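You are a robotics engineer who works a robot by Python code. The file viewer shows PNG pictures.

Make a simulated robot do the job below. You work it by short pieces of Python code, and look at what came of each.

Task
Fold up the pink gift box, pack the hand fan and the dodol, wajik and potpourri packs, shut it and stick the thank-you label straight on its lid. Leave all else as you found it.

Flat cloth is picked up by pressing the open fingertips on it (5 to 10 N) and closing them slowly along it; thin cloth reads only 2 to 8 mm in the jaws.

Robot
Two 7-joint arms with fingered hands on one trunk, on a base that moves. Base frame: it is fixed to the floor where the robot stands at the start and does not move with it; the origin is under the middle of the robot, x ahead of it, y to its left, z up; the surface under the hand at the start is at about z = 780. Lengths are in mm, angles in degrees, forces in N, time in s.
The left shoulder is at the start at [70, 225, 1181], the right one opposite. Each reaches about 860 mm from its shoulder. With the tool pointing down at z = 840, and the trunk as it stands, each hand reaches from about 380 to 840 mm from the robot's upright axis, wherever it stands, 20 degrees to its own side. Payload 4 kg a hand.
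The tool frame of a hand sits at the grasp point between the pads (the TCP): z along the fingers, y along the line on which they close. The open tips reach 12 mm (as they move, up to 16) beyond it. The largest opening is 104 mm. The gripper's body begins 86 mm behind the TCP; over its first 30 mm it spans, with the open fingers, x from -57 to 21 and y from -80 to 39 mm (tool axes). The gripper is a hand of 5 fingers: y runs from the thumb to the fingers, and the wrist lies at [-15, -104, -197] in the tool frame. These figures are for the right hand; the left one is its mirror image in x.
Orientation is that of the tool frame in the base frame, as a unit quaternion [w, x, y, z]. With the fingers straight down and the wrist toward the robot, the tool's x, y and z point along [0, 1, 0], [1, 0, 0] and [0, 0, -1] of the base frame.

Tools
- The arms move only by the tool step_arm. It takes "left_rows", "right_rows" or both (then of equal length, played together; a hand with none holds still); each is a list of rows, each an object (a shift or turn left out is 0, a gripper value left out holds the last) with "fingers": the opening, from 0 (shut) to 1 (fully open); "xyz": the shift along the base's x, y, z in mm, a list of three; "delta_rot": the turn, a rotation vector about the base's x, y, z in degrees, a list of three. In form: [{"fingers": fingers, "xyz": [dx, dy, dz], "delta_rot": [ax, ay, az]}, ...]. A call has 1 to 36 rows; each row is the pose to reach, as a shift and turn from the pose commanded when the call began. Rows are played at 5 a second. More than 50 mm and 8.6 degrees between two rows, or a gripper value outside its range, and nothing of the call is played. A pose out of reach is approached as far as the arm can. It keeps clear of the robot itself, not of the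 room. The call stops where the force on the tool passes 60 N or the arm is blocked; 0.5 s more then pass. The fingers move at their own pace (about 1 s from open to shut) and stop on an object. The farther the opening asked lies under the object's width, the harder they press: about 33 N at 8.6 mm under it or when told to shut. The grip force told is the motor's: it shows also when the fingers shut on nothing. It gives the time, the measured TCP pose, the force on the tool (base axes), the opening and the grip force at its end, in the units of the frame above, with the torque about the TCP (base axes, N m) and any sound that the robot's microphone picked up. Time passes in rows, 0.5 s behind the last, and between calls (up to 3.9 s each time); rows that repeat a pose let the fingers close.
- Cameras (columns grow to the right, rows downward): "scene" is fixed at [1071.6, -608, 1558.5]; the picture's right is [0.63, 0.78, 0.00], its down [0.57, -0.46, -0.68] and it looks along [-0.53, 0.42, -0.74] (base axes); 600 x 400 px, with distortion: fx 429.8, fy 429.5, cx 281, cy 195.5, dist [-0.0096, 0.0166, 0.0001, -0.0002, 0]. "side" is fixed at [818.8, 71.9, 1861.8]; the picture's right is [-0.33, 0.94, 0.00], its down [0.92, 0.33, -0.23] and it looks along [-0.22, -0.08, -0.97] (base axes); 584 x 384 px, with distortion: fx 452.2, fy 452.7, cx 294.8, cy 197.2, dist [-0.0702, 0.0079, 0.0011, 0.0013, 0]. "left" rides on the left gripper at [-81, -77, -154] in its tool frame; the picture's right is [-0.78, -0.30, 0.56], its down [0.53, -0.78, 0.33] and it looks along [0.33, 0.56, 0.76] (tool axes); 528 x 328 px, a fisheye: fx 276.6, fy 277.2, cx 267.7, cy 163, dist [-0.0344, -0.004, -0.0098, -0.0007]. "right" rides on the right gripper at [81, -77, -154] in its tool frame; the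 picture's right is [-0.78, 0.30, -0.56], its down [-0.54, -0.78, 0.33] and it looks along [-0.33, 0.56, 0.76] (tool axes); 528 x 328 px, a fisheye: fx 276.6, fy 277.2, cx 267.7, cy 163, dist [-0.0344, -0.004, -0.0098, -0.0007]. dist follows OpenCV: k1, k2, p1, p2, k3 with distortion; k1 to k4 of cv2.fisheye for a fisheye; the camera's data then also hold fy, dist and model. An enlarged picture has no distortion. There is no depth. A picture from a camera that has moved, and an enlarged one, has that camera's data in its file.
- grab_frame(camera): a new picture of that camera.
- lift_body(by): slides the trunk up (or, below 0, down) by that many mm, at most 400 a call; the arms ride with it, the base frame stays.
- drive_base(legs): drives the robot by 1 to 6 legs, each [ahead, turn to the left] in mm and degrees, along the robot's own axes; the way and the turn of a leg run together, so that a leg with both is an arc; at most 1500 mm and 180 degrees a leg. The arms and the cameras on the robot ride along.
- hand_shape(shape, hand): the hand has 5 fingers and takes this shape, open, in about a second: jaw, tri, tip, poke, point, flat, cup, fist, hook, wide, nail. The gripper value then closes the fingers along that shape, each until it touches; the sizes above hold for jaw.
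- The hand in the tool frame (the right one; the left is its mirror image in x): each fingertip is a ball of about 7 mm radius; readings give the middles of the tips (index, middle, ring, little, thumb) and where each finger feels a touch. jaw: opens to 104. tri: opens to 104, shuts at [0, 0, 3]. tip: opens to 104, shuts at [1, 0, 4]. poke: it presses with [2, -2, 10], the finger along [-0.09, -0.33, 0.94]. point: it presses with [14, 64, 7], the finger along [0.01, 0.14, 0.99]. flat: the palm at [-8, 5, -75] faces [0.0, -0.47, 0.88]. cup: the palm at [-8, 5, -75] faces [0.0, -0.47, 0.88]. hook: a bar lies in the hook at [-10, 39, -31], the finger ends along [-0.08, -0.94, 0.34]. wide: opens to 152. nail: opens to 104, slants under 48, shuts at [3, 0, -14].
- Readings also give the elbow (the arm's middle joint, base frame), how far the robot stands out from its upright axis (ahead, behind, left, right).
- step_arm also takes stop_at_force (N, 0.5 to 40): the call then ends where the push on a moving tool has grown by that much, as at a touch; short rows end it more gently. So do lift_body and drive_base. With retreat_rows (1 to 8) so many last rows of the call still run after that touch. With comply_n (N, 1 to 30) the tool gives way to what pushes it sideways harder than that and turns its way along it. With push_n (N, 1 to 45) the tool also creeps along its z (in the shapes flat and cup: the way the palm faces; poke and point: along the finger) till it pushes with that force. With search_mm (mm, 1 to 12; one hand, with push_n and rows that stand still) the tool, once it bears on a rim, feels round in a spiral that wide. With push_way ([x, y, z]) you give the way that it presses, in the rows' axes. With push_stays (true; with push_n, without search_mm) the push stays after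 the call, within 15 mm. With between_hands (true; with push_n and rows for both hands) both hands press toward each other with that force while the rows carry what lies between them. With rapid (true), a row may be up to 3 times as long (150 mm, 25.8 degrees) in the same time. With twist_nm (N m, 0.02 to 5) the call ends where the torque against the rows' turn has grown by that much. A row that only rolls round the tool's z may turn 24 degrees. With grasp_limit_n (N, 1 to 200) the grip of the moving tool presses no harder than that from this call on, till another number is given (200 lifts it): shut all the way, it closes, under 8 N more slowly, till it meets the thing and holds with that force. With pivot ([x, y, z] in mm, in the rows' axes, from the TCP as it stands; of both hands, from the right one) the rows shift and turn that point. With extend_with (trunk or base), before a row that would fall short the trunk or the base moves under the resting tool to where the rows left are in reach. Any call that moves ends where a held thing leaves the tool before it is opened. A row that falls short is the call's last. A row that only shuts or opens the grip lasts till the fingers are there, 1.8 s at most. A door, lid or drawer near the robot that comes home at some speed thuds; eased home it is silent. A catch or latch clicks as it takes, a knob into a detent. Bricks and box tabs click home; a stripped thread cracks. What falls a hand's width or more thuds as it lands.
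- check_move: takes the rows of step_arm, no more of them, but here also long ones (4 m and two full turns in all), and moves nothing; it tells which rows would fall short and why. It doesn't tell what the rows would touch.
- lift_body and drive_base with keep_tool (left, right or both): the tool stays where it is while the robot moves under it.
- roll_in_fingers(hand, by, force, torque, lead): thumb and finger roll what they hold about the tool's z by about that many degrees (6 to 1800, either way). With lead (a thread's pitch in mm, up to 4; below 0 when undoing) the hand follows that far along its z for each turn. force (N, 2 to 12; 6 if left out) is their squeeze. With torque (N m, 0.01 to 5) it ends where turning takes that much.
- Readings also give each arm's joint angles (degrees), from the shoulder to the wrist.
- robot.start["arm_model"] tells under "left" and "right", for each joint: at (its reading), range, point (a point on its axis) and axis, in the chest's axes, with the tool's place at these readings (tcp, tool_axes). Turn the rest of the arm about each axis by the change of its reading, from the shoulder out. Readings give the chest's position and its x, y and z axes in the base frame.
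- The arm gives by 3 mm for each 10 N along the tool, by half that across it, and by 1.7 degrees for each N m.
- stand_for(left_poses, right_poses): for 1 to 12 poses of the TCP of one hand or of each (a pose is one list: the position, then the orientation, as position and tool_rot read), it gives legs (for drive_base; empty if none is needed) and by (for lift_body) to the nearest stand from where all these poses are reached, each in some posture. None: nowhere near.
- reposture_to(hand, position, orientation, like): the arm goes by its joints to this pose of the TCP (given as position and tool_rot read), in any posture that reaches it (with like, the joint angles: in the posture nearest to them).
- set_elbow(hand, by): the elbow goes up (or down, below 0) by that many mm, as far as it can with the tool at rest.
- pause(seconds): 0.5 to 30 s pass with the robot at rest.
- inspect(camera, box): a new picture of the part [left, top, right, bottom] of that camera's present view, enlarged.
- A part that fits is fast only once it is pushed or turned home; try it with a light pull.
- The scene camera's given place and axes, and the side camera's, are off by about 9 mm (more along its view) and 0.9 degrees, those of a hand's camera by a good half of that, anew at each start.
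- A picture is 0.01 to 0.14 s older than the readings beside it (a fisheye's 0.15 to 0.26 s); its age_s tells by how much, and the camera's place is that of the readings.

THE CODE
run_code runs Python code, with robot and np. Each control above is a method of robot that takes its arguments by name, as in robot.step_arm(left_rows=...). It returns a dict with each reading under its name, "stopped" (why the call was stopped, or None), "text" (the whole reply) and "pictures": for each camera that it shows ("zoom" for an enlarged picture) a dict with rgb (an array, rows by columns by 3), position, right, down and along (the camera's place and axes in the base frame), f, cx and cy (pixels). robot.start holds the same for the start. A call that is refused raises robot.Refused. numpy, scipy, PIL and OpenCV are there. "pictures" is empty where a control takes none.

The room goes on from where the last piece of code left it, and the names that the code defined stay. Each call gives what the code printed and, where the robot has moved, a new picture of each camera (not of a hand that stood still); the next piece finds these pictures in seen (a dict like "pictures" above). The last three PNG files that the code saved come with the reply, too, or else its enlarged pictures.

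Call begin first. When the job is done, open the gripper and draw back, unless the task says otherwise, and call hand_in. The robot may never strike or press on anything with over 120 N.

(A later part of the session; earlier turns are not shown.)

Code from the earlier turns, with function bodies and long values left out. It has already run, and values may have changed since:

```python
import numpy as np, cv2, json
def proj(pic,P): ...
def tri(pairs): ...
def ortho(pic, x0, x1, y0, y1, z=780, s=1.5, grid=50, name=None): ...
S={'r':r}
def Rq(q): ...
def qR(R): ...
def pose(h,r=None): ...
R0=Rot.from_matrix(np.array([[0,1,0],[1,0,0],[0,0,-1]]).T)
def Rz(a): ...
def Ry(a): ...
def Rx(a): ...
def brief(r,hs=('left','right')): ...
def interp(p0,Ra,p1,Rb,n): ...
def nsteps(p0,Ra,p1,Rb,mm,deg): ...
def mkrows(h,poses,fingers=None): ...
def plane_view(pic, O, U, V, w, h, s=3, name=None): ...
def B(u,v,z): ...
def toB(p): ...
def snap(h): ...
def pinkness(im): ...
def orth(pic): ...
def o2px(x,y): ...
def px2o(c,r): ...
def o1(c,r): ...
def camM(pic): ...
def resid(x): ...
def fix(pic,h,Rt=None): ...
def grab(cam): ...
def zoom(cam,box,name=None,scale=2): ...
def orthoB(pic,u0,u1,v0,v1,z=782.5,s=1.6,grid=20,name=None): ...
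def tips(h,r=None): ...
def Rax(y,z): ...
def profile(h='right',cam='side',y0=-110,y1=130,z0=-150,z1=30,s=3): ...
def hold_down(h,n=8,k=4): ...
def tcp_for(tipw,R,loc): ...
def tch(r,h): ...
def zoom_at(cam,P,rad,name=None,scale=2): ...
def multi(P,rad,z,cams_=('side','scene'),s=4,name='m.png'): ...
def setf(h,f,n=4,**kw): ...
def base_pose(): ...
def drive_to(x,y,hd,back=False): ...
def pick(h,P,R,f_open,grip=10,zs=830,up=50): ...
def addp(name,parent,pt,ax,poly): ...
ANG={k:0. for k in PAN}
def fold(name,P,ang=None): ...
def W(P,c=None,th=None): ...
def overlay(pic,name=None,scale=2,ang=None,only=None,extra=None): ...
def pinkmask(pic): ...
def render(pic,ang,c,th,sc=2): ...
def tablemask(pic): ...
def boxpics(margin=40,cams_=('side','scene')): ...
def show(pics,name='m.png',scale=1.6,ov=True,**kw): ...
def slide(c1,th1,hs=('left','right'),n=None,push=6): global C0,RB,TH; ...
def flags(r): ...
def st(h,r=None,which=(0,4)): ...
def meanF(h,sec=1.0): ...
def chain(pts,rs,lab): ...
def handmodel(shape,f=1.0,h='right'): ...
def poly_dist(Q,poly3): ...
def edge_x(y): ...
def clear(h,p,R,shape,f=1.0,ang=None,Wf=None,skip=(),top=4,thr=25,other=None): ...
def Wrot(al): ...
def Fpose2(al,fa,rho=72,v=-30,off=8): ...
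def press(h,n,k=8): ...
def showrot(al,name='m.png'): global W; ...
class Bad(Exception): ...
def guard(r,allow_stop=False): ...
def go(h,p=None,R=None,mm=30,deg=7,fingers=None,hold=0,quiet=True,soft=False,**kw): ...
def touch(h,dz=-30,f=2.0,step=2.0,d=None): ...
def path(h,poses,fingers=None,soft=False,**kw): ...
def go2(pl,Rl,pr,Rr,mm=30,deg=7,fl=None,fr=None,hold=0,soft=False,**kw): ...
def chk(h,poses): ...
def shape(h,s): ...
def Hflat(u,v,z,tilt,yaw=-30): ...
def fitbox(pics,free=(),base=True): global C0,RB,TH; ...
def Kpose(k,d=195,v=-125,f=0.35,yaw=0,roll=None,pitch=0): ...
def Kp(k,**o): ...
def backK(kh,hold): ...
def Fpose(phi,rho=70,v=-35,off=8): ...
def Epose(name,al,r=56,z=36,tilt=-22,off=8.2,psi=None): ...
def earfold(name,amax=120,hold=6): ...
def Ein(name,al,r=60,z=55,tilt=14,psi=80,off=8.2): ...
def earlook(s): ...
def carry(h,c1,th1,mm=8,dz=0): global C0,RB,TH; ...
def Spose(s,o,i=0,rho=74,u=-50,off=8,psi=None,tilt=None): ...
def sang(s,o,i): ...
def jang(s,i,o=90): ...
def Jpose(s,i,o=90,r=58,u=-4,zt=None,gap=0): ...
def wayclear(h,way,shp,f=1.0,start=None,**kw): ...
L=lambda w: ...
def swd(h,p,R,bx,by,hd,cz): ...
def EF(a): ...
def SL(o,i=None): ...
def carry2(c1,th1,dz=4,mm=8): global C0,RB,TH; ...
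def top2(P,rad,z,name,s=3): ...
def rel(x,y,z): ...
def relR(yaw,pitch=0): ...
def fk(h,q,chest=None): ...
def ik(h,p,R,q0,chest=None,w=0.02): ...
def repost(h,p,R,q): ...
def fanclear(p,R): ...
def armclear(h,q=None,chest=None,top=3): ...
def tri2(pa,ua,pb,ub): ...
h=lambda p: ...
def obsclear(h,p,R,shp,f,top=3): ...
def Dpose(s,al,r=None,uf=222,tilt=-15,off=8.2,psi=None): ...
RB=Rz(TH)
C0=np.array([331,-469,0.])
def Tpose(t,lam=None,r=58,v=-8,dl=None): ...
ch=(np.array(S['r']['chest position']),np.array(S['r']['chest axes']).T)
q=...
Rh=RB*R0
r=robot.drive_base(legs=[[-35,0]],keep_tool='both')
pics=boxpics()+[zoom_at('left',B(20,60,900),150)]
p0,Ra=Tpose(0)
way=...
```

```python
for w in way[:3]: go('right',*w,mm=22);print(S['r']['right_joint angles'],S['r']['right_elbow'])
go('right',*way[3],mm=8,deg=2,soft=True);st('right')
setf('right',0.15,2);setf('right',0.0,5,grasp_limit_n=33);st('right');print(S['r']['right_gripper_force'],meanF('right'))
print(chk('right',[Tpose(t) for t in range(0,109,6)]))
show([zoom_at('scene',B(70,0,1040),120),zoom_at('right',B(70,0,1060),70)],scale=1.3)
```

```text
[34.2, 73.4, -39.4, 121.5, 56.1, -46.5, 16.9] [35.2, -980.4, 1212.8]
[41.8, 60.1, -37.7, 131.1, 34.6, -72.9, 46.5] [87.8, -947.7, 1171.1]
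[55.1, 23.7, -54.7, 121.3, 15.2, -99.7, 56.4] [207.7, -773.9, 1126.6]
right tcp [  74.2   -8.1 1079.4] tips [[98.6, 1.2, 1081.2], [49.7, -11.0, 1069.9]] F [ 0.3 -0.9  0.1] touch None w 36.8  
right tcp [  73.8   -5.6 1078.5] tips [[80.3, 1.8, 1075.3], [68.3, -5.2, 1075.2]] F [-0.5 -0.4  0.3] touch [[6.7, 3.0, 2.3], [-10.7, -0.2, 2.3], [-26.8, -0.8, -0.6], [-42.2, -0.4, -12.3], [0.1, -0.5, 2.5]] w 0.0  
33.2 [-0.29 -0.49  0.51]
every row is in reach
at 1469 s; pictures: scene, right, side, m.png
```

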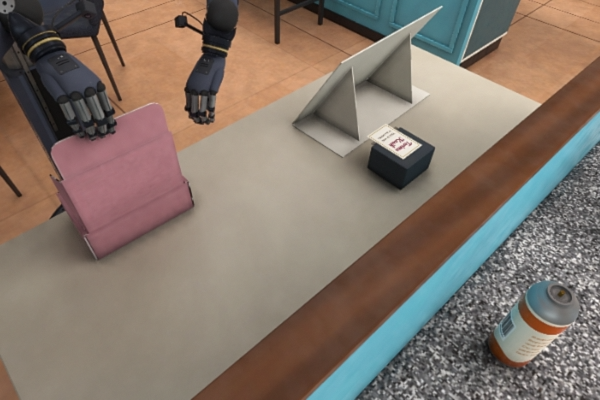

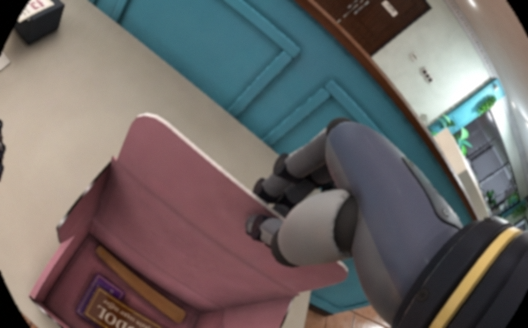

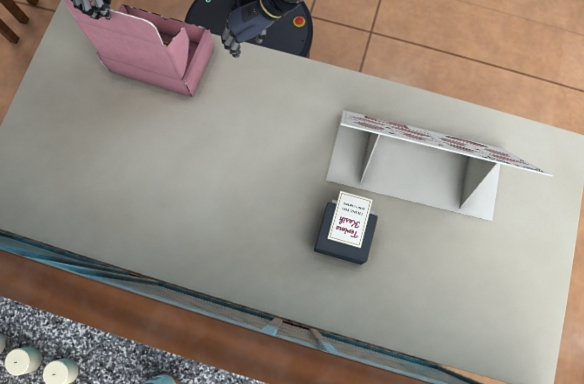

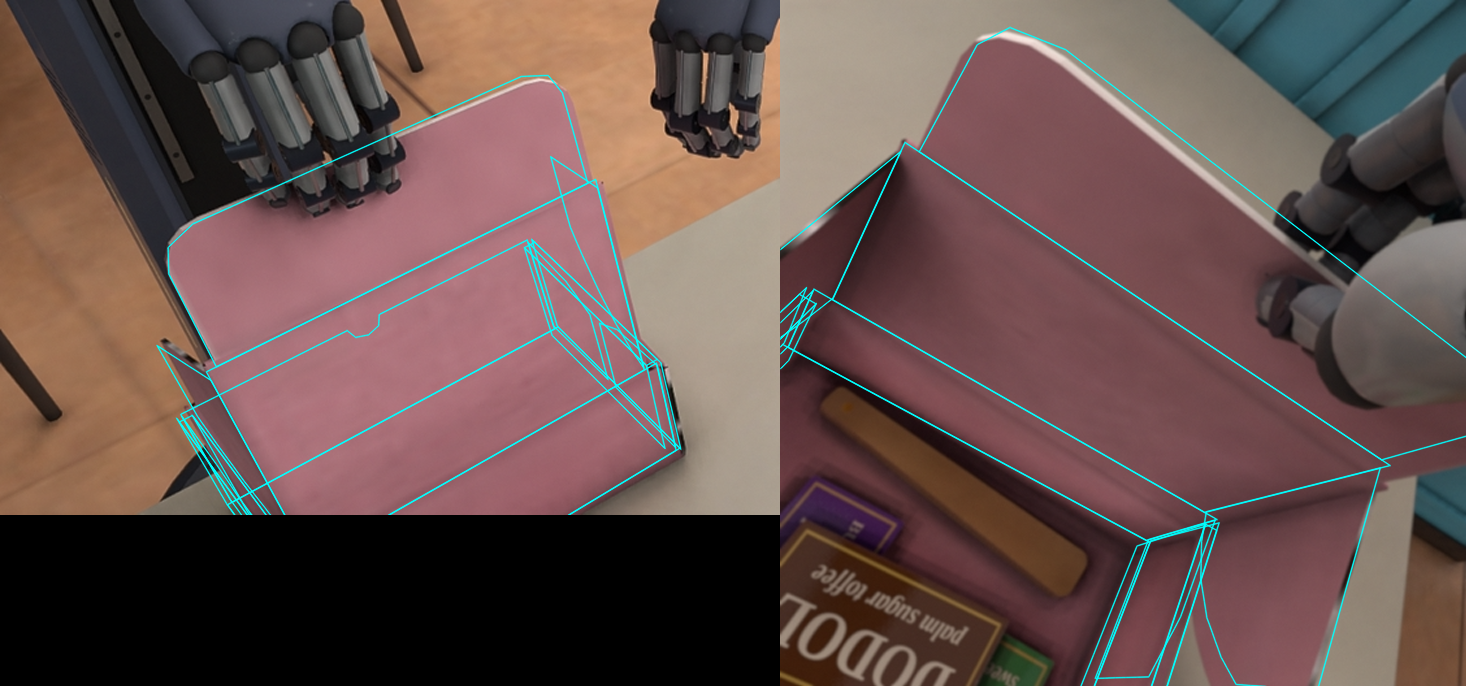

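```python
TP=lambda t,**k:Tpose(t,r=59.5,v=-6,**k)
for seg in([0,3,6,9,12,15],[18,21,24,27,30]):
    path('right',[TP(t) for t in seg],soft=True);st('right',which=());
print(meanF('right',0.6))
ANG['tuck']=25
pics=boxpics()+[zoom_at('left',B(20,60,930),150)];fitbox(pics,free=['lid','tuck']);show(pics,scale=1.0)
```

```text
right tcp [  55.8   -6.7 1077.4] tips [] F [-0.9  0.4  2.6] touch [[6.5, 3.6, 3.6], [-11.0, -0.2, 2.4], [-27.2, -2.3, -0.3], [-41.2, -1.8, -12.9], [-0.9, -0.8, 3.0]] w 0.0  
right tcp [  42.4   -6.5 1074.7] tips [] F [-1.4  1.   8.4] touch [[5.8, 2.9, 3.1], [-10.7, 1.4, 2.1], [-26.9, -0.6, -1.1], [-41.9, 0.4, -13.1], [-0.8, -0.9, 3.4]] w 0.0  
[-1.64  0.59  8.8 ]
C0 [ 336.44 -465.72] TH -1.7 {'lid': 7.8, 'tuck': 10.6}
at 1473 s; pictures: scene, right, side, m.png
```

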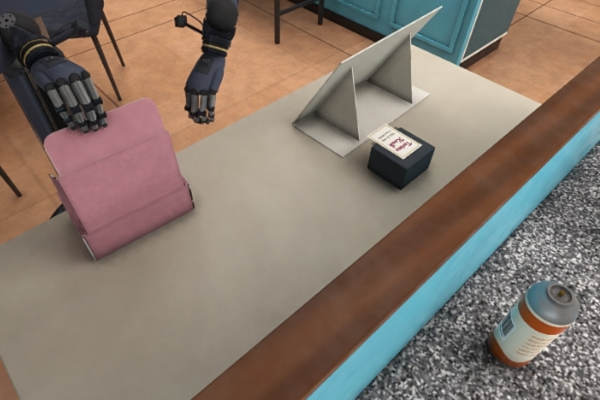

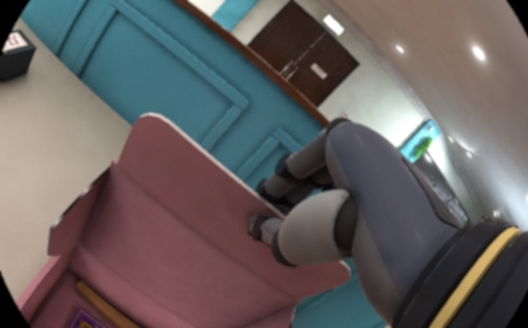

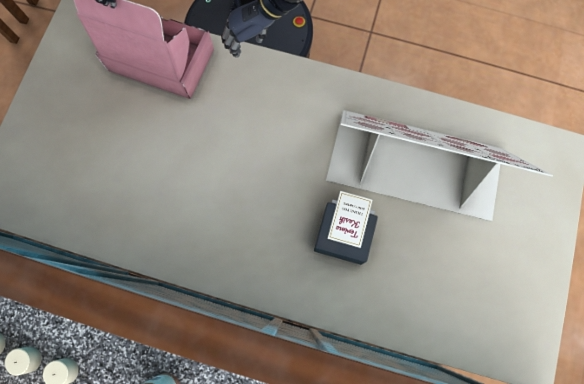

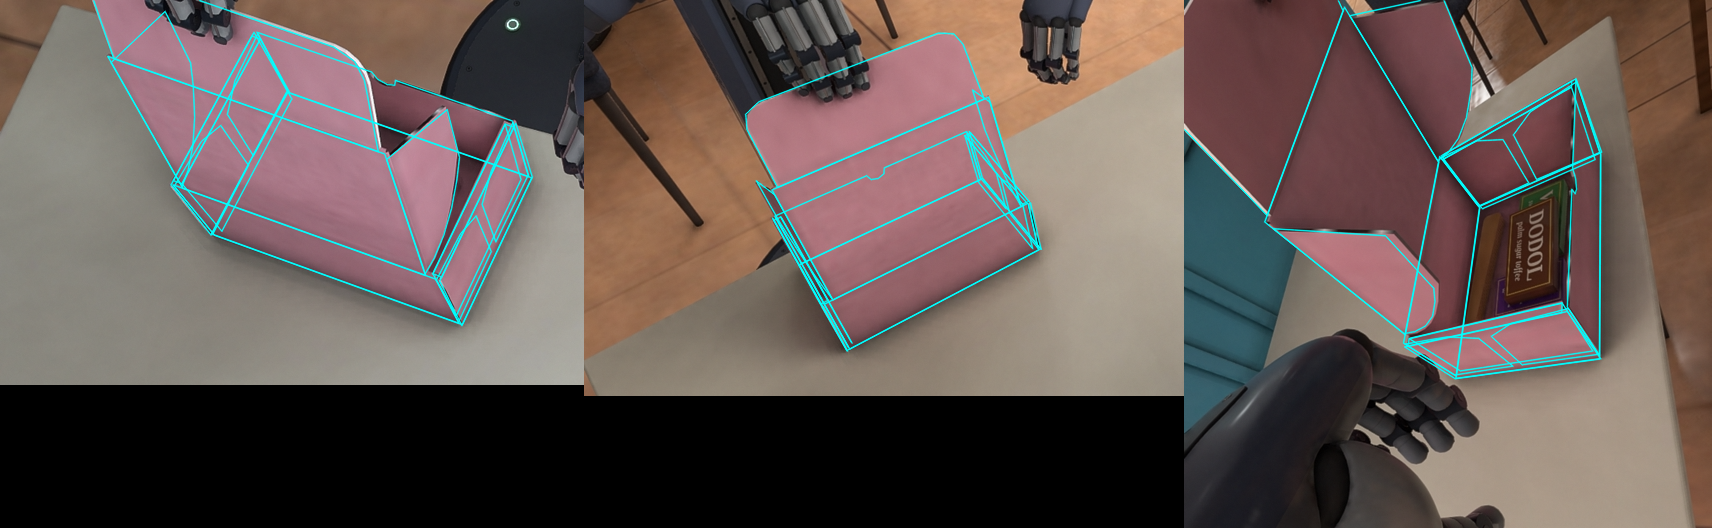

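```python
def TP(t,lam,r=59.5,v=-8,yo=None):
    a=dict(ANG);a['tuck']=t;a['lid']=lam+90-ANG['K']
    P=W(fold('tuck',[[310+r,v,0]],a))[0];dl=np.interp(t,[0,40,108],[-8,2,10]);yo=np.interp(t,[30,80],[9,6]) if yo is None else yo
    R=RB*Ry(-(lam+t)+dl)*Rz(yo)*R0
    return tcp_for(P,R,[0,0,3.5]),R
st('right',which=());print(toB(TP(30,1)[0]))
for seg in([32,35,38,41,44,47],[50,53,56,59,62,65]):
    path('right',[TP(t,1) for t in seg],soft=True);st('right',which=())
print(meanF('right',0.6))
ANG['tuck']=60;ANG['lid']=3
pics=boxpics()+[zoom_at('left',B(20,60,930),150)];fitbox(pics,free=['lid','tuck']);show(pics,scale=1.0)
```

```text
right tcp [  38.7   -6.8 1074.7] tips [] F [-2.2  1.1  8.4] touch [[5.6, 2.7, 3.7], [-11.2, 1.6, 1.9], [-27.2, -1.2, -0.6], [-41.5, 0.0, -12.5], [-0.7, -0.4, 3.6]] w 0.0  
[  43.2   -8.  1069.5]
right tcp [  29.8   -8.6 1060.1] tips [] F [-2.8  2.5 11.9] touch [[6.4, 4.2, 4.0], [-12.5, 1.0, 2.9], [-25.8, -0.8, 0.2], [-42.6, -2.9, -12.7], [0.8, 0.1, 1.3]] w 0.0  
right tcp [  17.4   -6.9 1035.2] tips [] F [-2.6  0.2  7.2] touch [[6.0, 2.7, 4.9], [-11.5, 0.8, 4.5], [-25.8, -1.8, 1.8], None, [0.0, -0.8, 0.9]] w 0.0  
[-1.84  0.4   7.01]
C0 [ 342.44 -464.52] TH -4.4 {'lid': 3.4, 'tuck': 66.2}
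at 1477 s; pictures: scene, right, side, m.png
```

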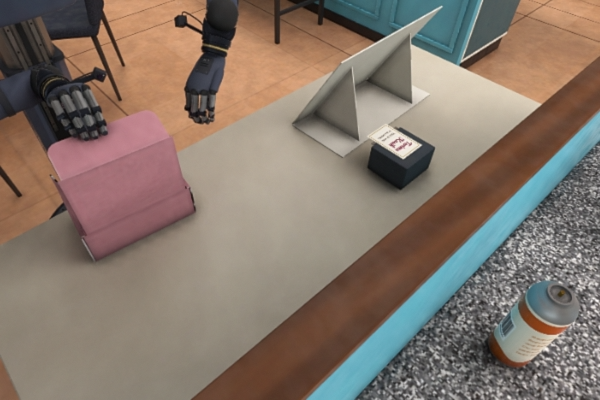

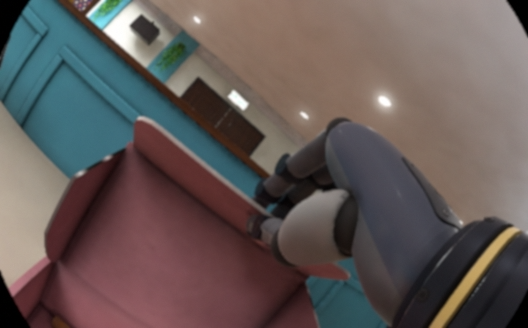

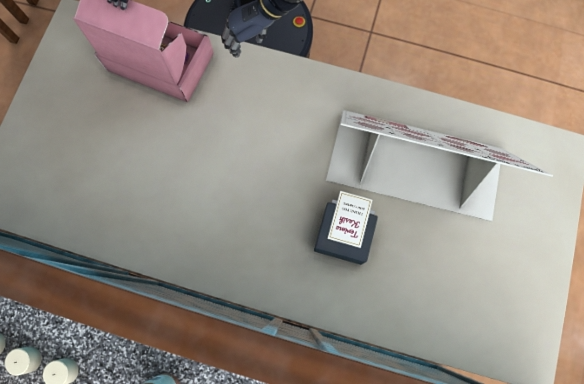

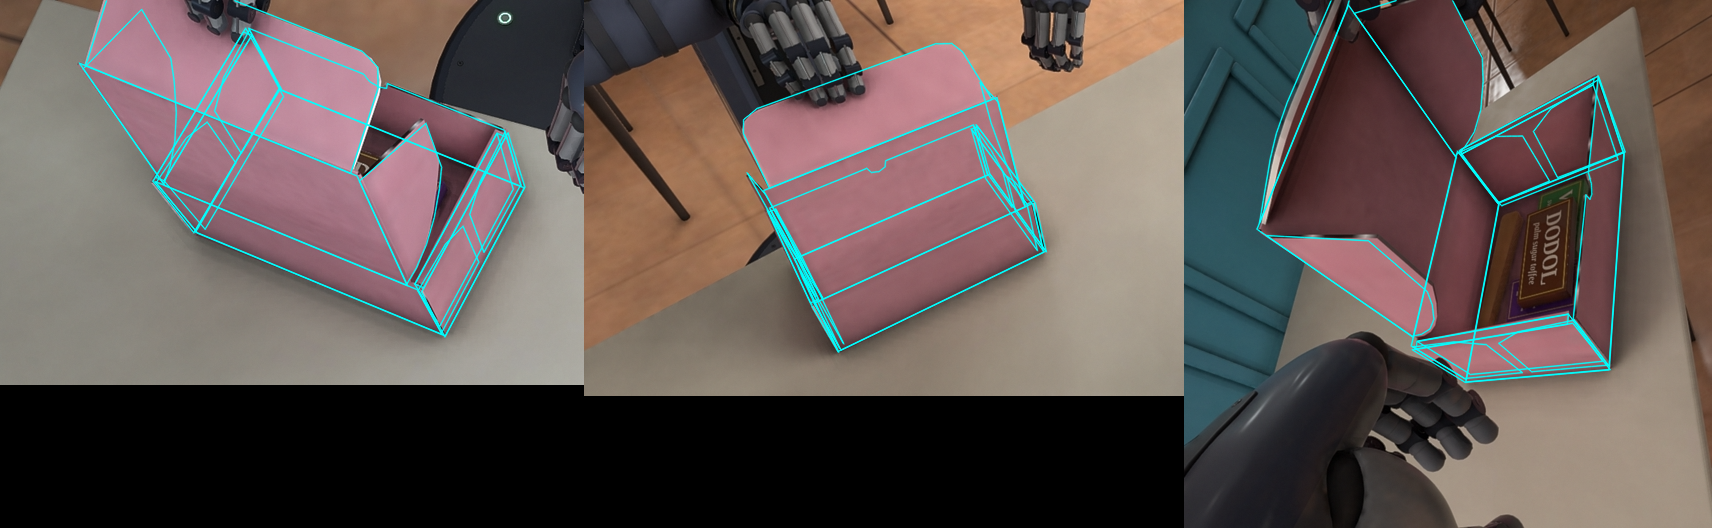

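```python
for seg in([68,71,74,77,80,83,86,89],[92,95,98,101,104,107]):
    path('right',[TP(t,5) for t in seg],soft=True);st('right',which=())
zl=zoom_at('left',B(20,60,930),150);pics=boxpics()+[zl]
ANG['tuck']=105;ANG['lid']=6;fitbox(pics,free=['lid','tuck']);show(pics,scale=1.0)
for seg in([102,96,90,85],[81,78],[75,73]):
    path('right',[TP(t,5) for t in seg],soft=True);print(seg[-1],meanF('right',0.8))
    if meanF('right',0.5)[2]<0.3: break
brief(S['r'],('right',))
```

```text
right tcp [   3.5   -8.8 1010.6] tips [] F [-2.1  0.2  4.9] touch [[5.4, 3.1, 3.7], [-11.6, 0.7, 3.2], [-28.1, -1.0, 0.4], [-40.9, -4.6, -11.3], [-1.1, -0.9, 2.7]] w 0.0  
right tcp [  7.1  -8.4 992.7] tips [] F [-1.4 -0.2  4.8] touch [[6.7, 2.6, 4.7], [-12.7, 1.5, 3.7], [-27.6, -1.2, 0.1], [-41.8, -3.1, -11.4], [-1.3, -1.2, 1.0]] w 0.0  
C0 [ 347.72 -465.72] TH -6.4 {'lid': 6.5, 'tuck': 100.8}
85 [-0.8   1.23  3.18]
78 [-0.16 -1.11  2.39]
73 [ 0.03 -0.41  1.43]
t 1487.5 stopped=None
 right p=[351.8, -475.5, 1027.8] q=[0.459, 0.575, 0.571, 0.365] F=[0.5, -1.3, 0.9] M=[-0.06, -0.01, 0.06] w=0.0 gf=32.9
   j=[26.6, 24.0, -81.4, 108.3, -78.9, -87.4, 85.8] el=[88.7, -782.5, 1016.6]
  * left_mean force: [-0.25, -0.02, -0.15]
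  * right_mean force: [-0.06, -0.42, 1.19]
  * right_touch: [[6.1, 3.0, 3.5], [-9.1, 1.4, 3.9], [-26.6, -1.4, 0.3], [-41.4, -3.4, -11.8], [-1.4, -1.1, 2.1]]
at 1487 s; pictures: scene, right, side, m.png
```

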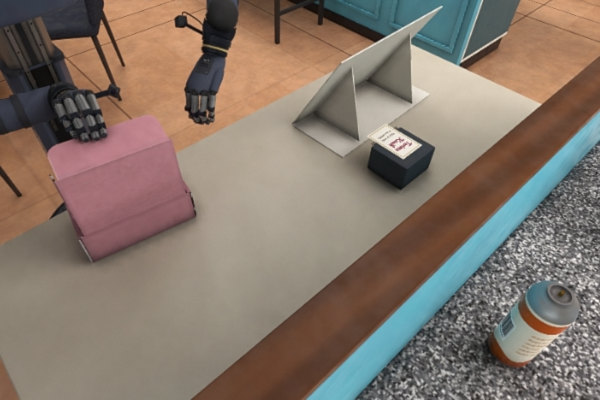

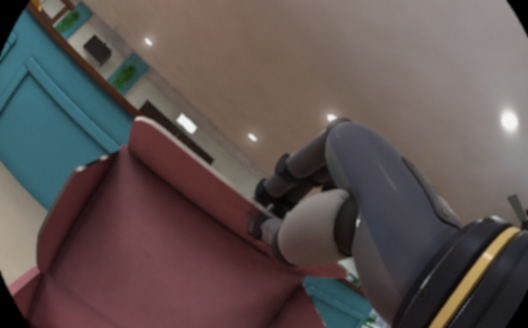

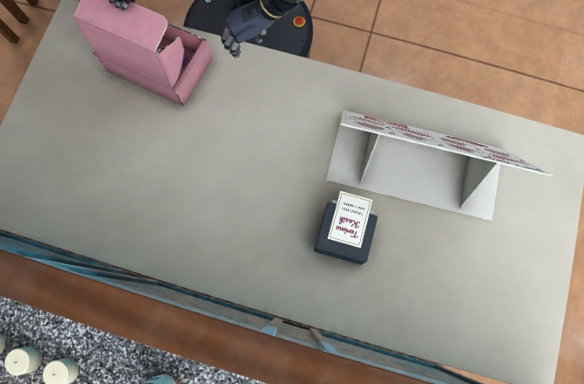

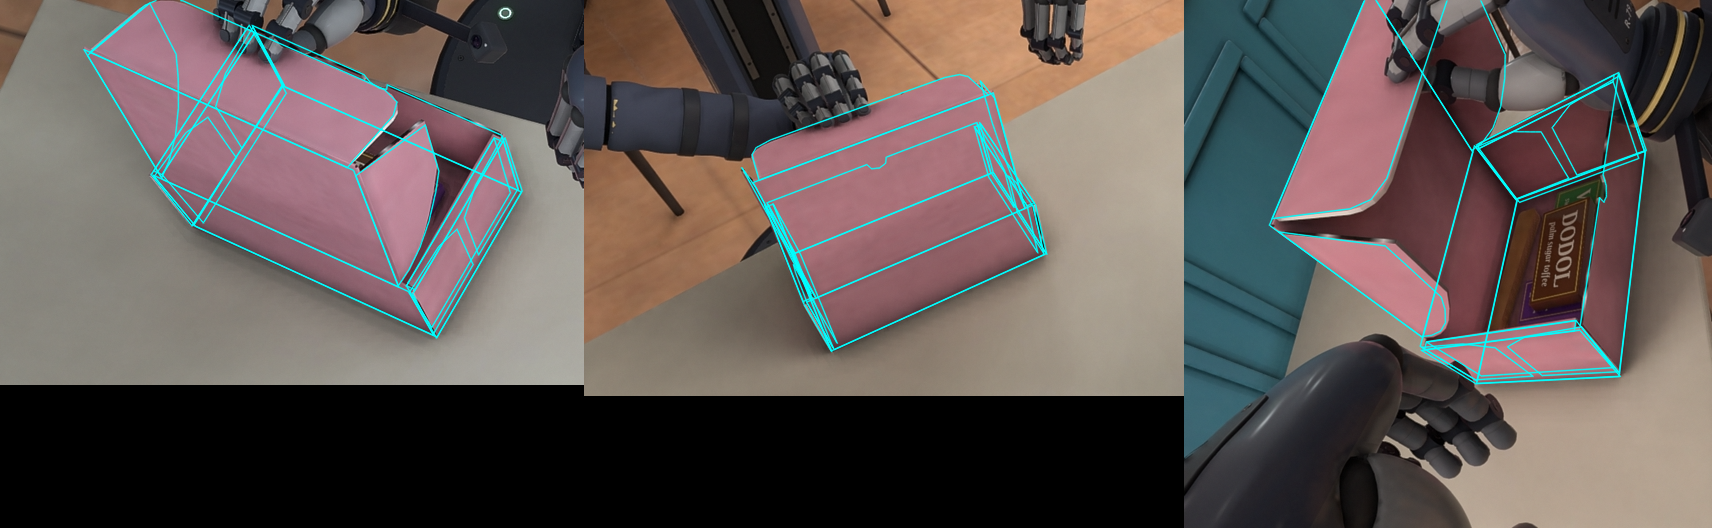

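```python
path('right',[TP(t,5) for t in(70,67)],soft=True);print(meanF('right',0.5))
setf('right',0.15,2);setf('right',0.4,3);st('right')
p,R=pose('right');go('right',p+R.apply([0,0,-45]),R,mm=10);st('right')
ANG['tuck']=60;ANG['lid']=4;TH=-8;RB=Rz(TH)
pics=boxpics()+[zoom_at('left',B(20,60,930),150)];fitbox(pics,free=['lid','tuck']);fitbox(pics,free=['lid','tuck','K','F','dL','dR']);show(pics,scale=1.0)
brief(S['r'])
```

```text
[-0.13 -0.56  1.44]
right tcp [   5.3   -8.3 1034.2] tips [[20.0, 0.8, 1057.4], [-3.7, -11.1, 1006.6]] F [-0.4 -0.2  0.4] touch None w 40.6  
right tcp [ -35.1   -6.8 1051.9] tips [[-20.5, 2.4, 1075.1], [-44.1, -9.5, 1024.3]] F [ 0.3  0.2 -0.1] touch None w 40.6  
C0 [ 348.68 -464.52] TH -7.4 {'lid': 4.5, 'tuck': 64.6}
C0 [ 348.68 -464.52] TH -7.4 {'lid': 3.4, 'tuck': 65.1, 'K': 89.8, 'F': 89.0, 'dL': 86.2, 'dR': 82.6}
t 1492.9 stopped=None
 left p=[289.6, -221.2, 928.9] q=[0.001, 0.972, 0.237, 0.0] F=[-0.1, -0.7, -0.2] M=[0.0, 0.02, 0.01] w=36.5 gf=0.1
   j=[23.0, 52.8, -35.0, 110.6, 75.2, -63.6, -32.8] el=[-13.5, 37.5, 1107.4]
 right p=[312.1, -468.5, 1051.9] q=[0.429, 0.588, 0.593, 0.344] F=[0.3, 0.2, -0.1] M=[-0.01, 0.0, 0.01] w=40.6 gf=0.0
   j=[23.5, 23.6, -81.1, 119.4, -76.3, -89.2, 75.1] el=[74.2, -780.6, 1008.7]
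  * right joints allow a turn about the tool's z of: [80.0, -260.0]
at 1493 s; pictures: scene, right, side, m.png
```

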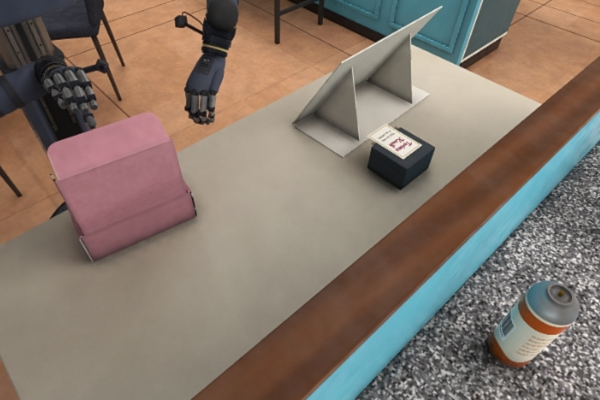

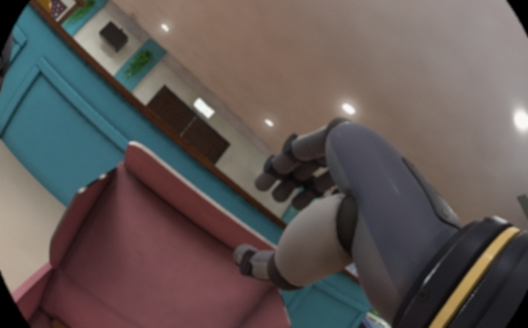

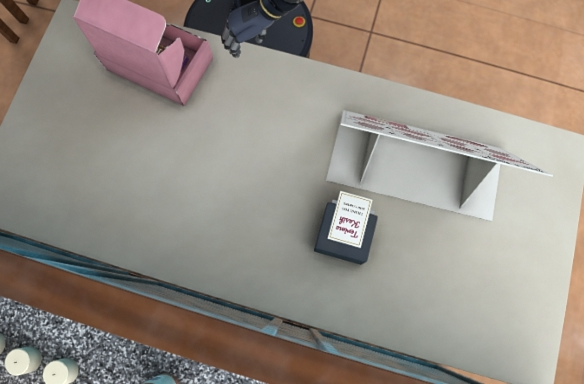

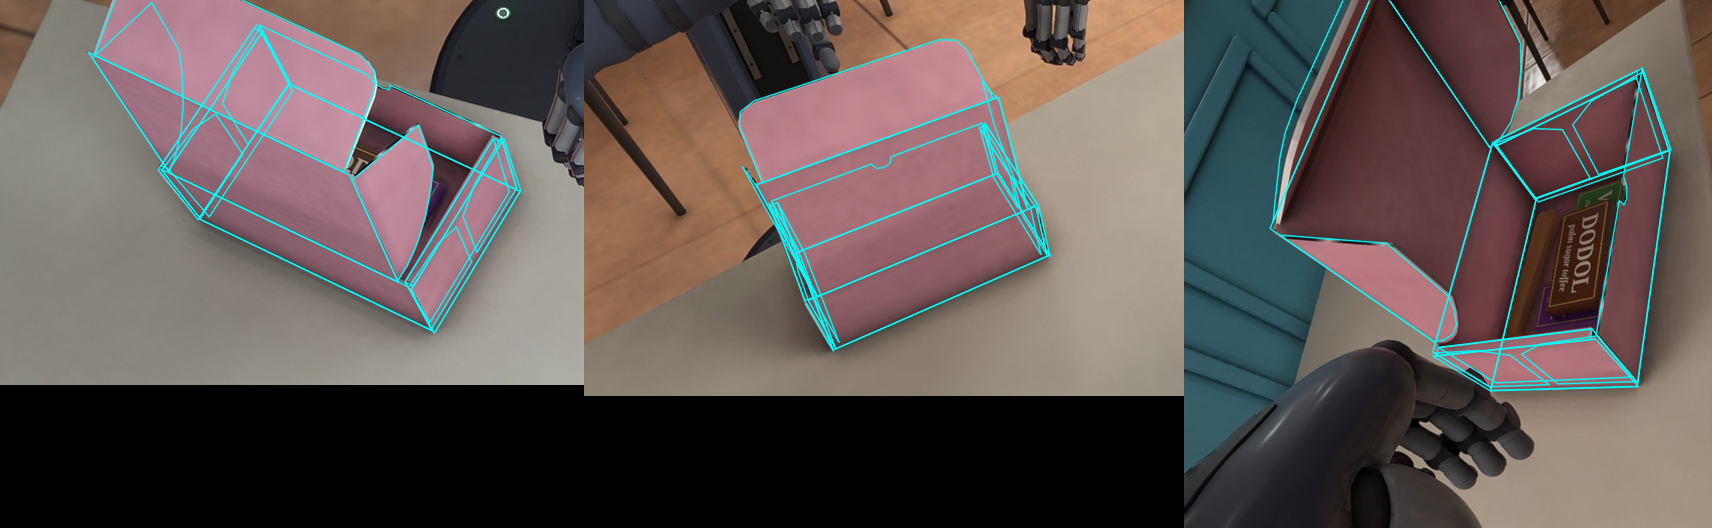

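```python
ANG.update(dL=85,dR=84)
def cang(phi,t):
    a=dict(ANG);a['lid']=180-phi-a['K'];a['tuck']=t;return a
def Cpose(phi,t,r1=50,r2=42,v=0,gt=0,gf=0):
    a=cang(phi,t)
    Pf=fold('lid',[[310-r2,v,-8.2-gf]],a)[0];Pt=fold('tuck',[[310+r1,v,-8.2-gt]],a)[0]
    d=Pf-Pt;L=np.linalg.norm(d);pitch=-np.degrees(np.arctan2(d[2],d[0]))
    R=RB*Ry(pitch)*R0;f=float(np.clip((L-14)/104,0,1))
    return tcp_for(W(Pt),R,[0,-7-52*f,3]),R,f,pitch
def Bpose(v,z=66,gap=0,psi=101,tilt=-25):
    R=RB*Rz(-psi)*Ry(tilt)*R0
    return tcp_for(B(77+8.2+gap,v,782.5+z),R,[-14.3,62.5,0]),R
sv=(C0.copy(),TH);C0=np.array([335,-467,0.]);TH=2;RB=Rz(TH)
for c in((-110,-455,4,1260),(-90,-455,4,1280)):
    ch=(np.array([c[0],c[1],c[3]*1.]),Rz(c[2]).as_matrix());print(c)
    pb,Rb_=Bpose(15);q,e,pts=ik('left',pb,Rb_,np.array([50,35,-50,60,90,-75,-70.]),ch);print(' back',clear('left',pb,Rb_,'point',skip=('ixT',)),q.round(0),round(e,1),swd('left',pb,Rb_,*c),armclear('left',q,ch,1))
    q=np.array([50,45,-30,80,40,-90,20.])
    for phi,t in((87,66),(85,82),(65,85),(45,90),(32,105),(22,105)):
        p,R,f,pi=Cpose(phi,t);q,e,pts=ik('right',p,R,q,ch)
        print(' ',phi,t,round(f,2),round(pi),clear('right',p,R,'jaw',f,ang=cang(phi,t),skip=('ixT','miT','riT'),top=3,other=('left',pb,Rb_,'point',1)),q.round(0),round(e,1),swd('right',p,R,*c),fold('tuck',[[389,0,0]],cang(phi,t)).round(0))
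C0,TH=sv;RB=Rz(TH)
```

```text
(-110, -455, 4, 1260)
 back [(0, 'K', 'ix2'), (3, 'lid', 'ix1'), (13, 'dL', 'th1'), (15, 'eKL', 'th1')] [  48.    9.  -44.   36.  102.  -80. -102.] 0.0 620 [(97, 'dL', 'fore')]
  87 66 0.69 51 [(0, 'tuck', 'thT'), (5, 'lid', 'ix2')] [  68.   13.  -60.   72.   73. -113.   55.] 0.0 542 [[ -4.   0. 261.]]
  85 82 0.64 40 [(0, 'tuck', 'thT'), (5, 'lid', 'ix2')] [  65.   17.  -61.   86.   67. -109.   61.] 0.0 497 [[-15.   0. 237.]]
  65 85 0.63 19 [(0, 'tuck', 'thT'), (5, 'lid', 'ix2')] [  59.   24.  -66.  114.   48. -106.   76.] 0.0 383 [[-60.   0. 192.]]
  45 90 0.6 -4 [(0, 'tuck', 'thT'), (5, 'lid', 'ix2')] [  53.   27.  -82.  130.   15. -105.   88.] 0.0 307 [[-84.   0. 133.]]
  32 105 0.53 -26 [(0, 'tuck', 'thT'), (5, 'lid', 'ix2')] [  48.   26. -102.  129.  -20. -107.   97.] 0.0 312 [[-72.   0.  87.]]
  22 105 0.53 -36 [(0, 'tuck', 'thT'), (5, 'lid', 'ix2'), (6, 'F', 'thT')] [  46.   24. -111.  123.  -35. -109.  102.] 0.0 341 [[-71.   0.  61.]]
(-90, -455, 4, 1280)
 back [(0, 'K', 'ix2'), (3, 'lid', 'ix1'), (13, 'dL', 'th1'), (15, 'eKL', 'th1')] [  44.   11.  -45.   41.  102.  -78. -101.] 0.0 613 [(99, 'dL', 'fore')]
  87 66 0.69 51 [(0, 'tuck', 'thT'), (5, 'lid', 'ix2')] [  63.   14.  -59.   77.   71. -113.   58.] 0.0 526 [[ -4.   0. 261.]]
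  85 82 0.64 40 [(0, 'tuck', 'thT'), (5, 'lid', 'ix2')] [  61.   18.  -60.   90.   64. -109.   63.] 0.0 481 [[-15.   0. 237.]]
  65 85 0.63 19 [(0, 'tuck', 'thT'), (5, 'lid', 'ix2')] [  55.   24.  -66.  117.   44. -106.   77.] 0.0 370 [[-60.   0. 192.]]
  45 90 0.6 -4 [(0, 'tuck', 'thT'), (5, 'lid', 'ix2')] [  48.   27.  -84.  131.   10. -106.   89.] 0.0 303 [[-84.   0. 133.]]
  32 105 0.53 -26 [(0, 'tuck', 'thT'), (5, 'lid', 'ix2')] [  44.   25. -104.  128.  -25. -108.   98.] 0.0 318 [[-72.   0.  87.]]
  22 105 0.53 -36 [(0, 'tuck', 'thT'), (5, 'lid', 'ix2'), (6, 'F', 'thT')] [  42.   23. -112.  121.  -39. -109.  103.] 0.0 351 [[-71.   0.  61.]]
at 1493 s; pictures: none, as the robot has not moved
```

```python
p,R=pose('right');way=[(B(-45,-15,1090),RB*Ry(-35)*R0),(B(0,-20,1125),RB*Ry(-5)*R0),(B(60,-20,1115),RB*Ry(18)*R0)]
wayclear('right',way,'jaw',0.4);print(chk('right',way))
for w in way: go('right',*w,mm=18,deg=6)
go('left',B(40,260,900),RB*Rz(-75)*Ry(-10)*R0,mm=20);shape('left','point')
r=robot.drive_base(legs=[[55,0]],keep_tool='both');S['r']=r
r=robot.lift_body(by=-35,keep_tool='both');S['r']=r;brief(r)
pb,Rb_=Bpose(95,gap=12,psi=93)
way=[(pb+RB.apply([5,110,30]),Rb_),(pb+RB.apply([5,40,5]),Rb_),(pb,Rb_)];wayclear('left',way,'point');print(chk('left',way),[obsclear('left',*w,'point',1,1) for w in way])
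```

```text
[ -45.  -15. 1090.] (30, 'tuck', 'ixT')
  [  -0.  -20. 1125.] (53, 'tuck', 'ixT')
  [  60.  -20. 1115.] (67, 'tuck', 'thT')
right hand would fall short: row 2, 3 (row 2: the arm would meet the robot's body; short by 18.0 mm and 10.0 degrees; another posture of the arm reaches the last pose; with extend_with the robot looks for a place from which the rows are in reach)
t 1496.5 stopped=None
 left p=[289.8, -221.4, 928.9] q=[0.001, 0.972, 0.237, 0.0] F=[-0.3, 0.9, 0.3] M=[-0.01, -0.03, -0.04] w=36.5 gf=0.0
   j=[23.0, 52.9, -35.0, 110.6, 75.2, -63.6, -32.8] el=[-13.5, 37.5, 1107.4]
 right p=[328.2, -481.9, 1116.1] q=[0.095, 0.745, 0.655, 0.08] F=[0.3, -0.5, 0.9] M=[-0.01, -0.01, -0.01] w=40.6 gf=0.1
   j=[26.5, -9.0, -36.3, 129.3, -32.0, -115.6, 25.5] el=[89.5, -602.3, 1009.8]
  * right hand out of reach, approached as far as the arm can: row 4 (row 4: the arm would meet the robot's body; short by 6.0 mm and 3.0 degrees)
  * right joints allow a turn about the tool's z of: [0.0, -270.0]
Traceback (most recent call last):
  File "code182", line 4, in <module>
    for w in way: go('right',*w,mm=18,deg=6)
                  ~~^^^^^^^^^^^^^^^^^^^^^^^^
  File "code51", line 10, in go
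    guard(r,soft)
    ~~~~~^^^^^^^^
  File "code51", line 3, in guard
    if any('out of reach' in f for f in flags(r)): brief(r);raise Bad('reach')
                                                            ^^^^^^^^^^^^^^^^^^
Bad: reach
at 1497 s; pictures: scene, right, side
```

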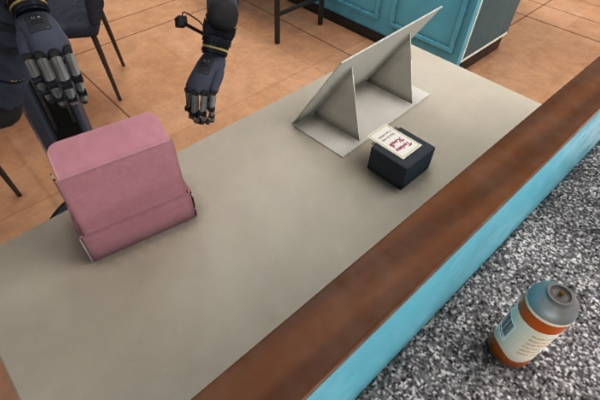

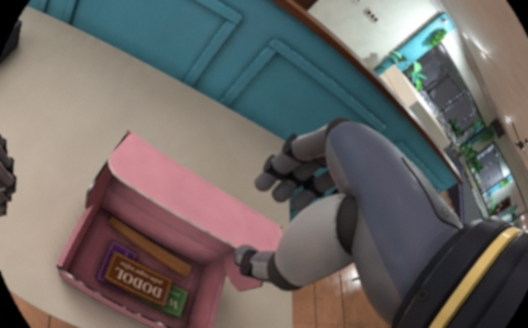

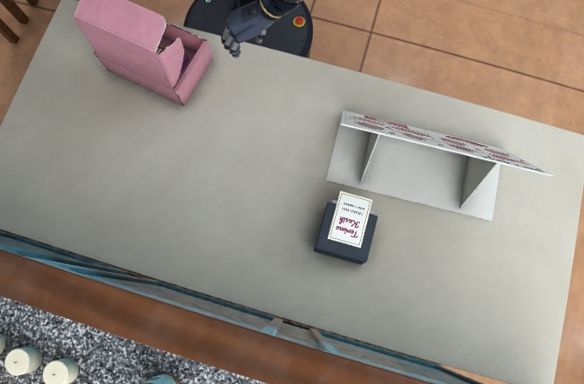

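```python
r=robot.set_elbow(hand='right',by=150);S['r']=r;brief(r,('right',))
print(chk('right',way[1:]))
for w in way[1:]: go('right',*w,mm=18,deg=6)
brief(S['r'],('right',))
go('left',B(40,260,900),RB*Rz(-75)*Ry(-10)*R0,mm=20);shape('left','point')
r=robot.drive_base(legs=[[55,0]],keep_tool='both');S['r']=r
r=robot.lift_body(by=-25,keep_tool='both');S['r']=r;brief(r)
pb,Rb_=Bpose(95,gap=12,psi=93)
way=[(pb+RB.apply([5,110,30]),Rb_),(pb+RB.apply([5,40,5]),Rb_),(pb,Rb_)];wayclear('left',way,'point');print(chk('left',way),[obsclear('left',*w,'point',1,1) for w in way])
```

```text
t 1497.0 stopped=None
 right p=[328.2, -481.5, 1116.3] q=[0.095, 0.745, 0.655, 0.08] F=[-0.3, -0.1, -0.3] M=[0.0, 0.0, 0.01] w=40.6 gf=0.0
   j=[26.5, -9.0, -36.3, 129.3, -32.0, -115.6, 25.5] el=[89.5, -602.3, 1009.8]
  * right hand out of reach, approached as far as the arm can: row 1
right hand would fall short: row 1, 2 (row 1: the arm would meet the robot's body; short by 20.0 mm and 10.0 degrees; another posture of the arm reaches the last pose; with extend_with the robot looks for a place from which the rows are in reach)
t 1497.9 stopped=None
 left p=[289.7, -221.1, 928.8] q=[0.001, 0.972, 0.237, 0.0] F=[1.2, 0.3, -0.1] M=[0.03, 0.02, 0.0] w=36.5 gf=0.0
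   j=[23.0, 52.9, -35.0, 110.6, 75.2, -63.6, -32.8] el=[-13.5, 37.5, 1107.4]
 right p=[329.4, -481.8, 1115.2] q=[0.095, 0.745, 0.655, 0.08] F=[-0.3, -0.3, -0.6] M=[-0.02, 0.01, 0.0] w=40.6 gf=0.0
   j=[26.5, -9.0, -36.2, 129.2, -31.9, -115.4, 25.5] el=[89.5, -602.3, 1009.8]
  * right hand out of reach, approached as far as the arm can: row 1 (row 1: the arm would meet the robot's body; short by 10.0 mm and 5.0 degrees)
  * right joints allow a turn about the tool's z of: [0.0, -270.0]
Traceback (most recent call last):
  File "code183", line 4, in <module>
    for w in way[1:]: go('right',*w,mm=18,deg=6)
                      ~~^^^^^^^^^^^^^^^^^^^^^^^^
  File "code51", line 10, in go
    guard(r,soft)
    ~~~~~^^^^^^^^
  File "code51", line 3, in guard
    if any('out of reach' in f for f in flags(r)): brief(r);raise Bad('reach')
                                                            ^^^^^^^^^^^^^^^^^^
Bad: reach
at 1498 s; pictures: scene, side
```

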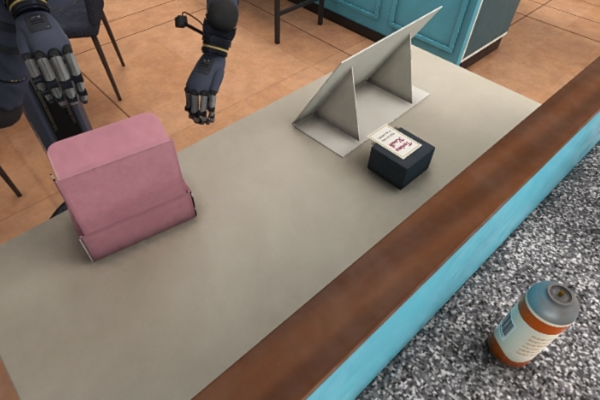

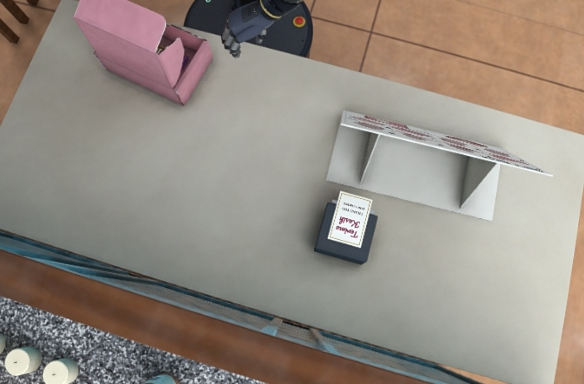

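```python
def plan_repost(h,pt,Rt,qn,shp='jaw',f=0.4):
    q1,e,pts=ik(h,pt,Rt,np.array(qn,float));print(q1.round(0),round(e,2),pts[3].round(0))
    qc=np.array(S['r'][h+'_joint angles'])
    for t in np.linspace(0,1,7):
        p,R,pts=fk(h,qc+(q1-qc)*t);print(p.round(0),pts[3].round(0),clear(h,p,R,shp,f,thr=999,top=1),armclear(h,qc+(q1-qc)*t,top=1))
    return q1
pt=B(10,-40,1150);Rt=RB*Ry(-5)*R0
q1=plan_repost('right',pt,Rt,[75,45,-70,120,45,-90,65])
```

```text
[  79.   29.  -69.  123.   46. -112.   88.] 0.01 [ 243. -800. 1243.]
[ 330. -481. 1115.] [  95. -601. 1009.] [(64, 'tuck', 'thT')] [(161, 'F', 'upper')]
[ 341. -449. 1139.] [ 141. -633. 1032.] [(80, 'tuck', 'thT')] [(147, 'dR', 'upper')]
[ 345. -430. 1150.] [ 180. -666. 1064.] [(90, 'tuck', 'thT')] [(132, 'tuck', 'upper')]
[ 347. -426. 1152.] [ 212. -699. 1103.] [(92, 'tuck', 'thT')] [(139, 'tuck', 'fore')]
[ 349. -440. 1150.] [ 233. -733. 1148.] [(90, 'tuck', 'thT')] [(164, 'tuck', 'fore')]
[ 352. -467. 1148.] [ 244. -767. 1195.] [(89, 'tuck', 'thT')] [(199, 'tuck', 'fore')]
[ 353. -505. 1150.] [ 243. -800. 1243.] [(93, 'tuck', 'thT')] [(233, 'tuck', 'fore')]
at 1498 s; pictures: none, as the robot has not moved
```

```python
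r=robot.lift_body(by=110);S['r']=r
r=robot.drive_base(legs=[[0,-9],[45,0]],keep_tool='left');S['r']=r;brief(r);print(base_pose(),r['chest position'])
pt=B(50,-20,1130);Rt=RB*Ry(20)*R0
q1=plan_repost('right',pt,Rt,[60,45,-55,100,50,-90,45])
```

```text
t 1502.8 stopped=None
 left p=[291.8, -221.3, 1037.7] q=[-0.001, 0.972, 0.235, -0.001] F=[0.4, -0.5, 0.5] M=[-0.01, -0.02, -0.02] w=36.5 gf=0.0
   j=[-2.8, 77.6, -24.3, 124.1, 80.2, -41.2, -27.1] el=[29.9, 73.6, 1322.1]
 right p=[366.2, -559.5, 1224.0] q=[0.1, 0.796, 0.592, 0.072] F=[0.3, 0.4, 0.1] M=[0.0, 0.0, 0.02] w=40.6 gf=0.0
   j=[26.1, -9.6, -35.9, 129.2, -32.7, -115.0, 25.2] el=[113.8, -637.0, 1119.5]
(array([ -98.4, -459.5]), np.float64(-4.991084004340705)) [-98.4, -459.5, 1401.7]
[  61.   12.  -64.   97.   45. -105.   70.] 0.01 [ 236. -767. 1252.]
[ 366. -558. 1225.] [ 113. -637. 1118.] [(162, 'tuck', 'thT')] [(191, 'tuck', 'upper')]
[ 384. -514. 1219.] [ 140. -659. 1132.] [(158, 'tuck', 'thT')] [(180, 'tuck', 'upper')]
[ 392. -481. 1204.] [ 166. -681. 1150.] [(145, 'tuck', 'thT')] [(178, 'tuck', 'upper')]
[ 395. -463. 1183.] [ 188. -703. 1171.] [(127, 'tuck', 'thT')] [(185, 'tuck', 'upper')]
[ 395. -461. 1160.] [ 208. -725. 1196.] [(109, 'tuck', 'thT')] [(196, 'tuck', 'fore')]
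[ 395. -471. 1141.] [ 224. -746. 1223.] [(94, 'tuck', 'thT')] [(208, 'tuck', 'fore')]
[ 396. -491. 1130.] [ 236. -767. 1252.] [(88, 'tuck', 'thT')] [(223, 'tuck', 'fore')]
at 1503 s; pictures: scene, right, left, side
```

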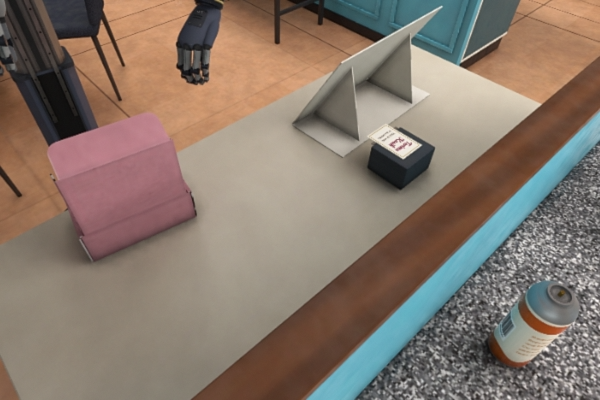

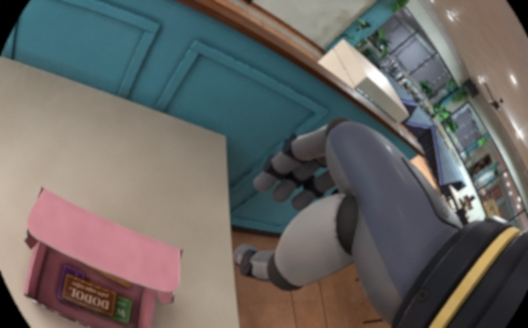

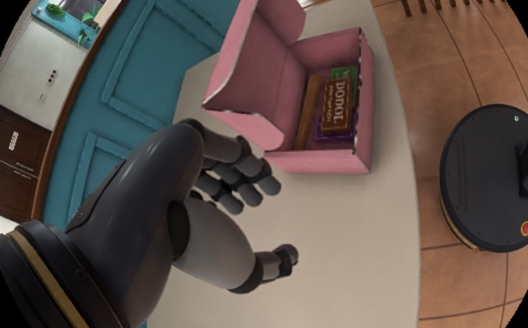

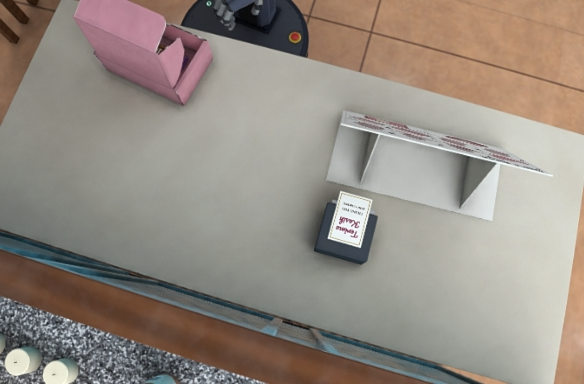

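```python
q1=plan_repost('right',pt,Rt,[62,60,-70,97,85,-75,55])
repost('right',pt,Rt,q1)
go('left',B(20,260,990),RB*Rz(-70)*Ry(-10)*R0,mm=20)
r=robot.set_elbow(hand='left',by=-90);S['r']=r;brief(r,('left',))
p0,Ra,f0,_=Cpose(87,65,gt=8,gf=8);print(f0)
way=[(p0+Ra.apply([0,0,-45]),Ra),(p0,Ra)];wayclear('right',way,'jaw',f0)
print(chk('right',way+[Cpose(*x)[:2] for x in((87,66),(85,80),(75,82),(60,82))]))
```

```text
[ 76.  17. -82.  97.  61. -92.  80.] 0.01 [ 257. -793. 1329.]
[ 366. -558. 1225.] [ 113. -637. 1118.] [(162, 'tuck', 'thT')] [(191, 'tuck', 'upper')]
[ 387. -493. 1233.] [ 152. -663. 1140.] [(170, 'tuck', 'thT')] [(176, 'tuck', 'upper')]
[ 391. -445. 1220.] [ 186. -690. 1168.] [(159, 'tuck', 'thT')] [(178, 'tuck', 'upper')]
[ 389. -423. 1193.] [ 214. -716. 1203.] [(134, 'tuck', 'thT')] [(197, 'tuck', 'upper')]
[ 387. -428. 1163.] [ 236. -742. 1242.] [(108, 'tuck', 'thT')] [(219, 'tuck', 'fore')]
[ 389. -453. 1139.] [ 251. -768. 1284.] [(90, 'tuck', 'thT')] [(238, 'tuck', 'fore')]
[ 396. -491. 1130.] [ 257. -793. 1329.] [(88, 'tuck', 'thT')] [(254, 'tuck', 'fore')]
t 1505.5 stopped=None
 right p=[394.6, -491.2, 1131.3] q=[-0.13, 0.741, 0.648, -0.114] F=[-1.0, 0.2, -0.4] M=[0.04, 0.01, 0.02] w=40.6 gf=0.0
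   j=[74.3, 16.2, -80.0, 96.3, 58.7, -94.0, 78.9] el=[252.3, -790.4, 1315.9]
t 1509.3 stopped=None
 left p=[402.3, -208.7, 990.7] q=[0.088, 0.99, 0.109, 0.011] F=[0.1, -0.1, 0.7] M=[0.02, -0.01, 0.02] w=36.5 gf=0.2
   j=[11.4, 29.1, 5.1, 86.8, 73.8, -89.1, -74.3] el=[81.1, -87.2, 1125.3]
0.7797857049491631
  [  96.3   -0.  1041.2] (41, 'lid', 'miT')
  [  60.8   -0.  1013.5] (8, 'lid', 'ixT')
every row is in reach
at 1509 s; pictures: scene, right, left, side
```

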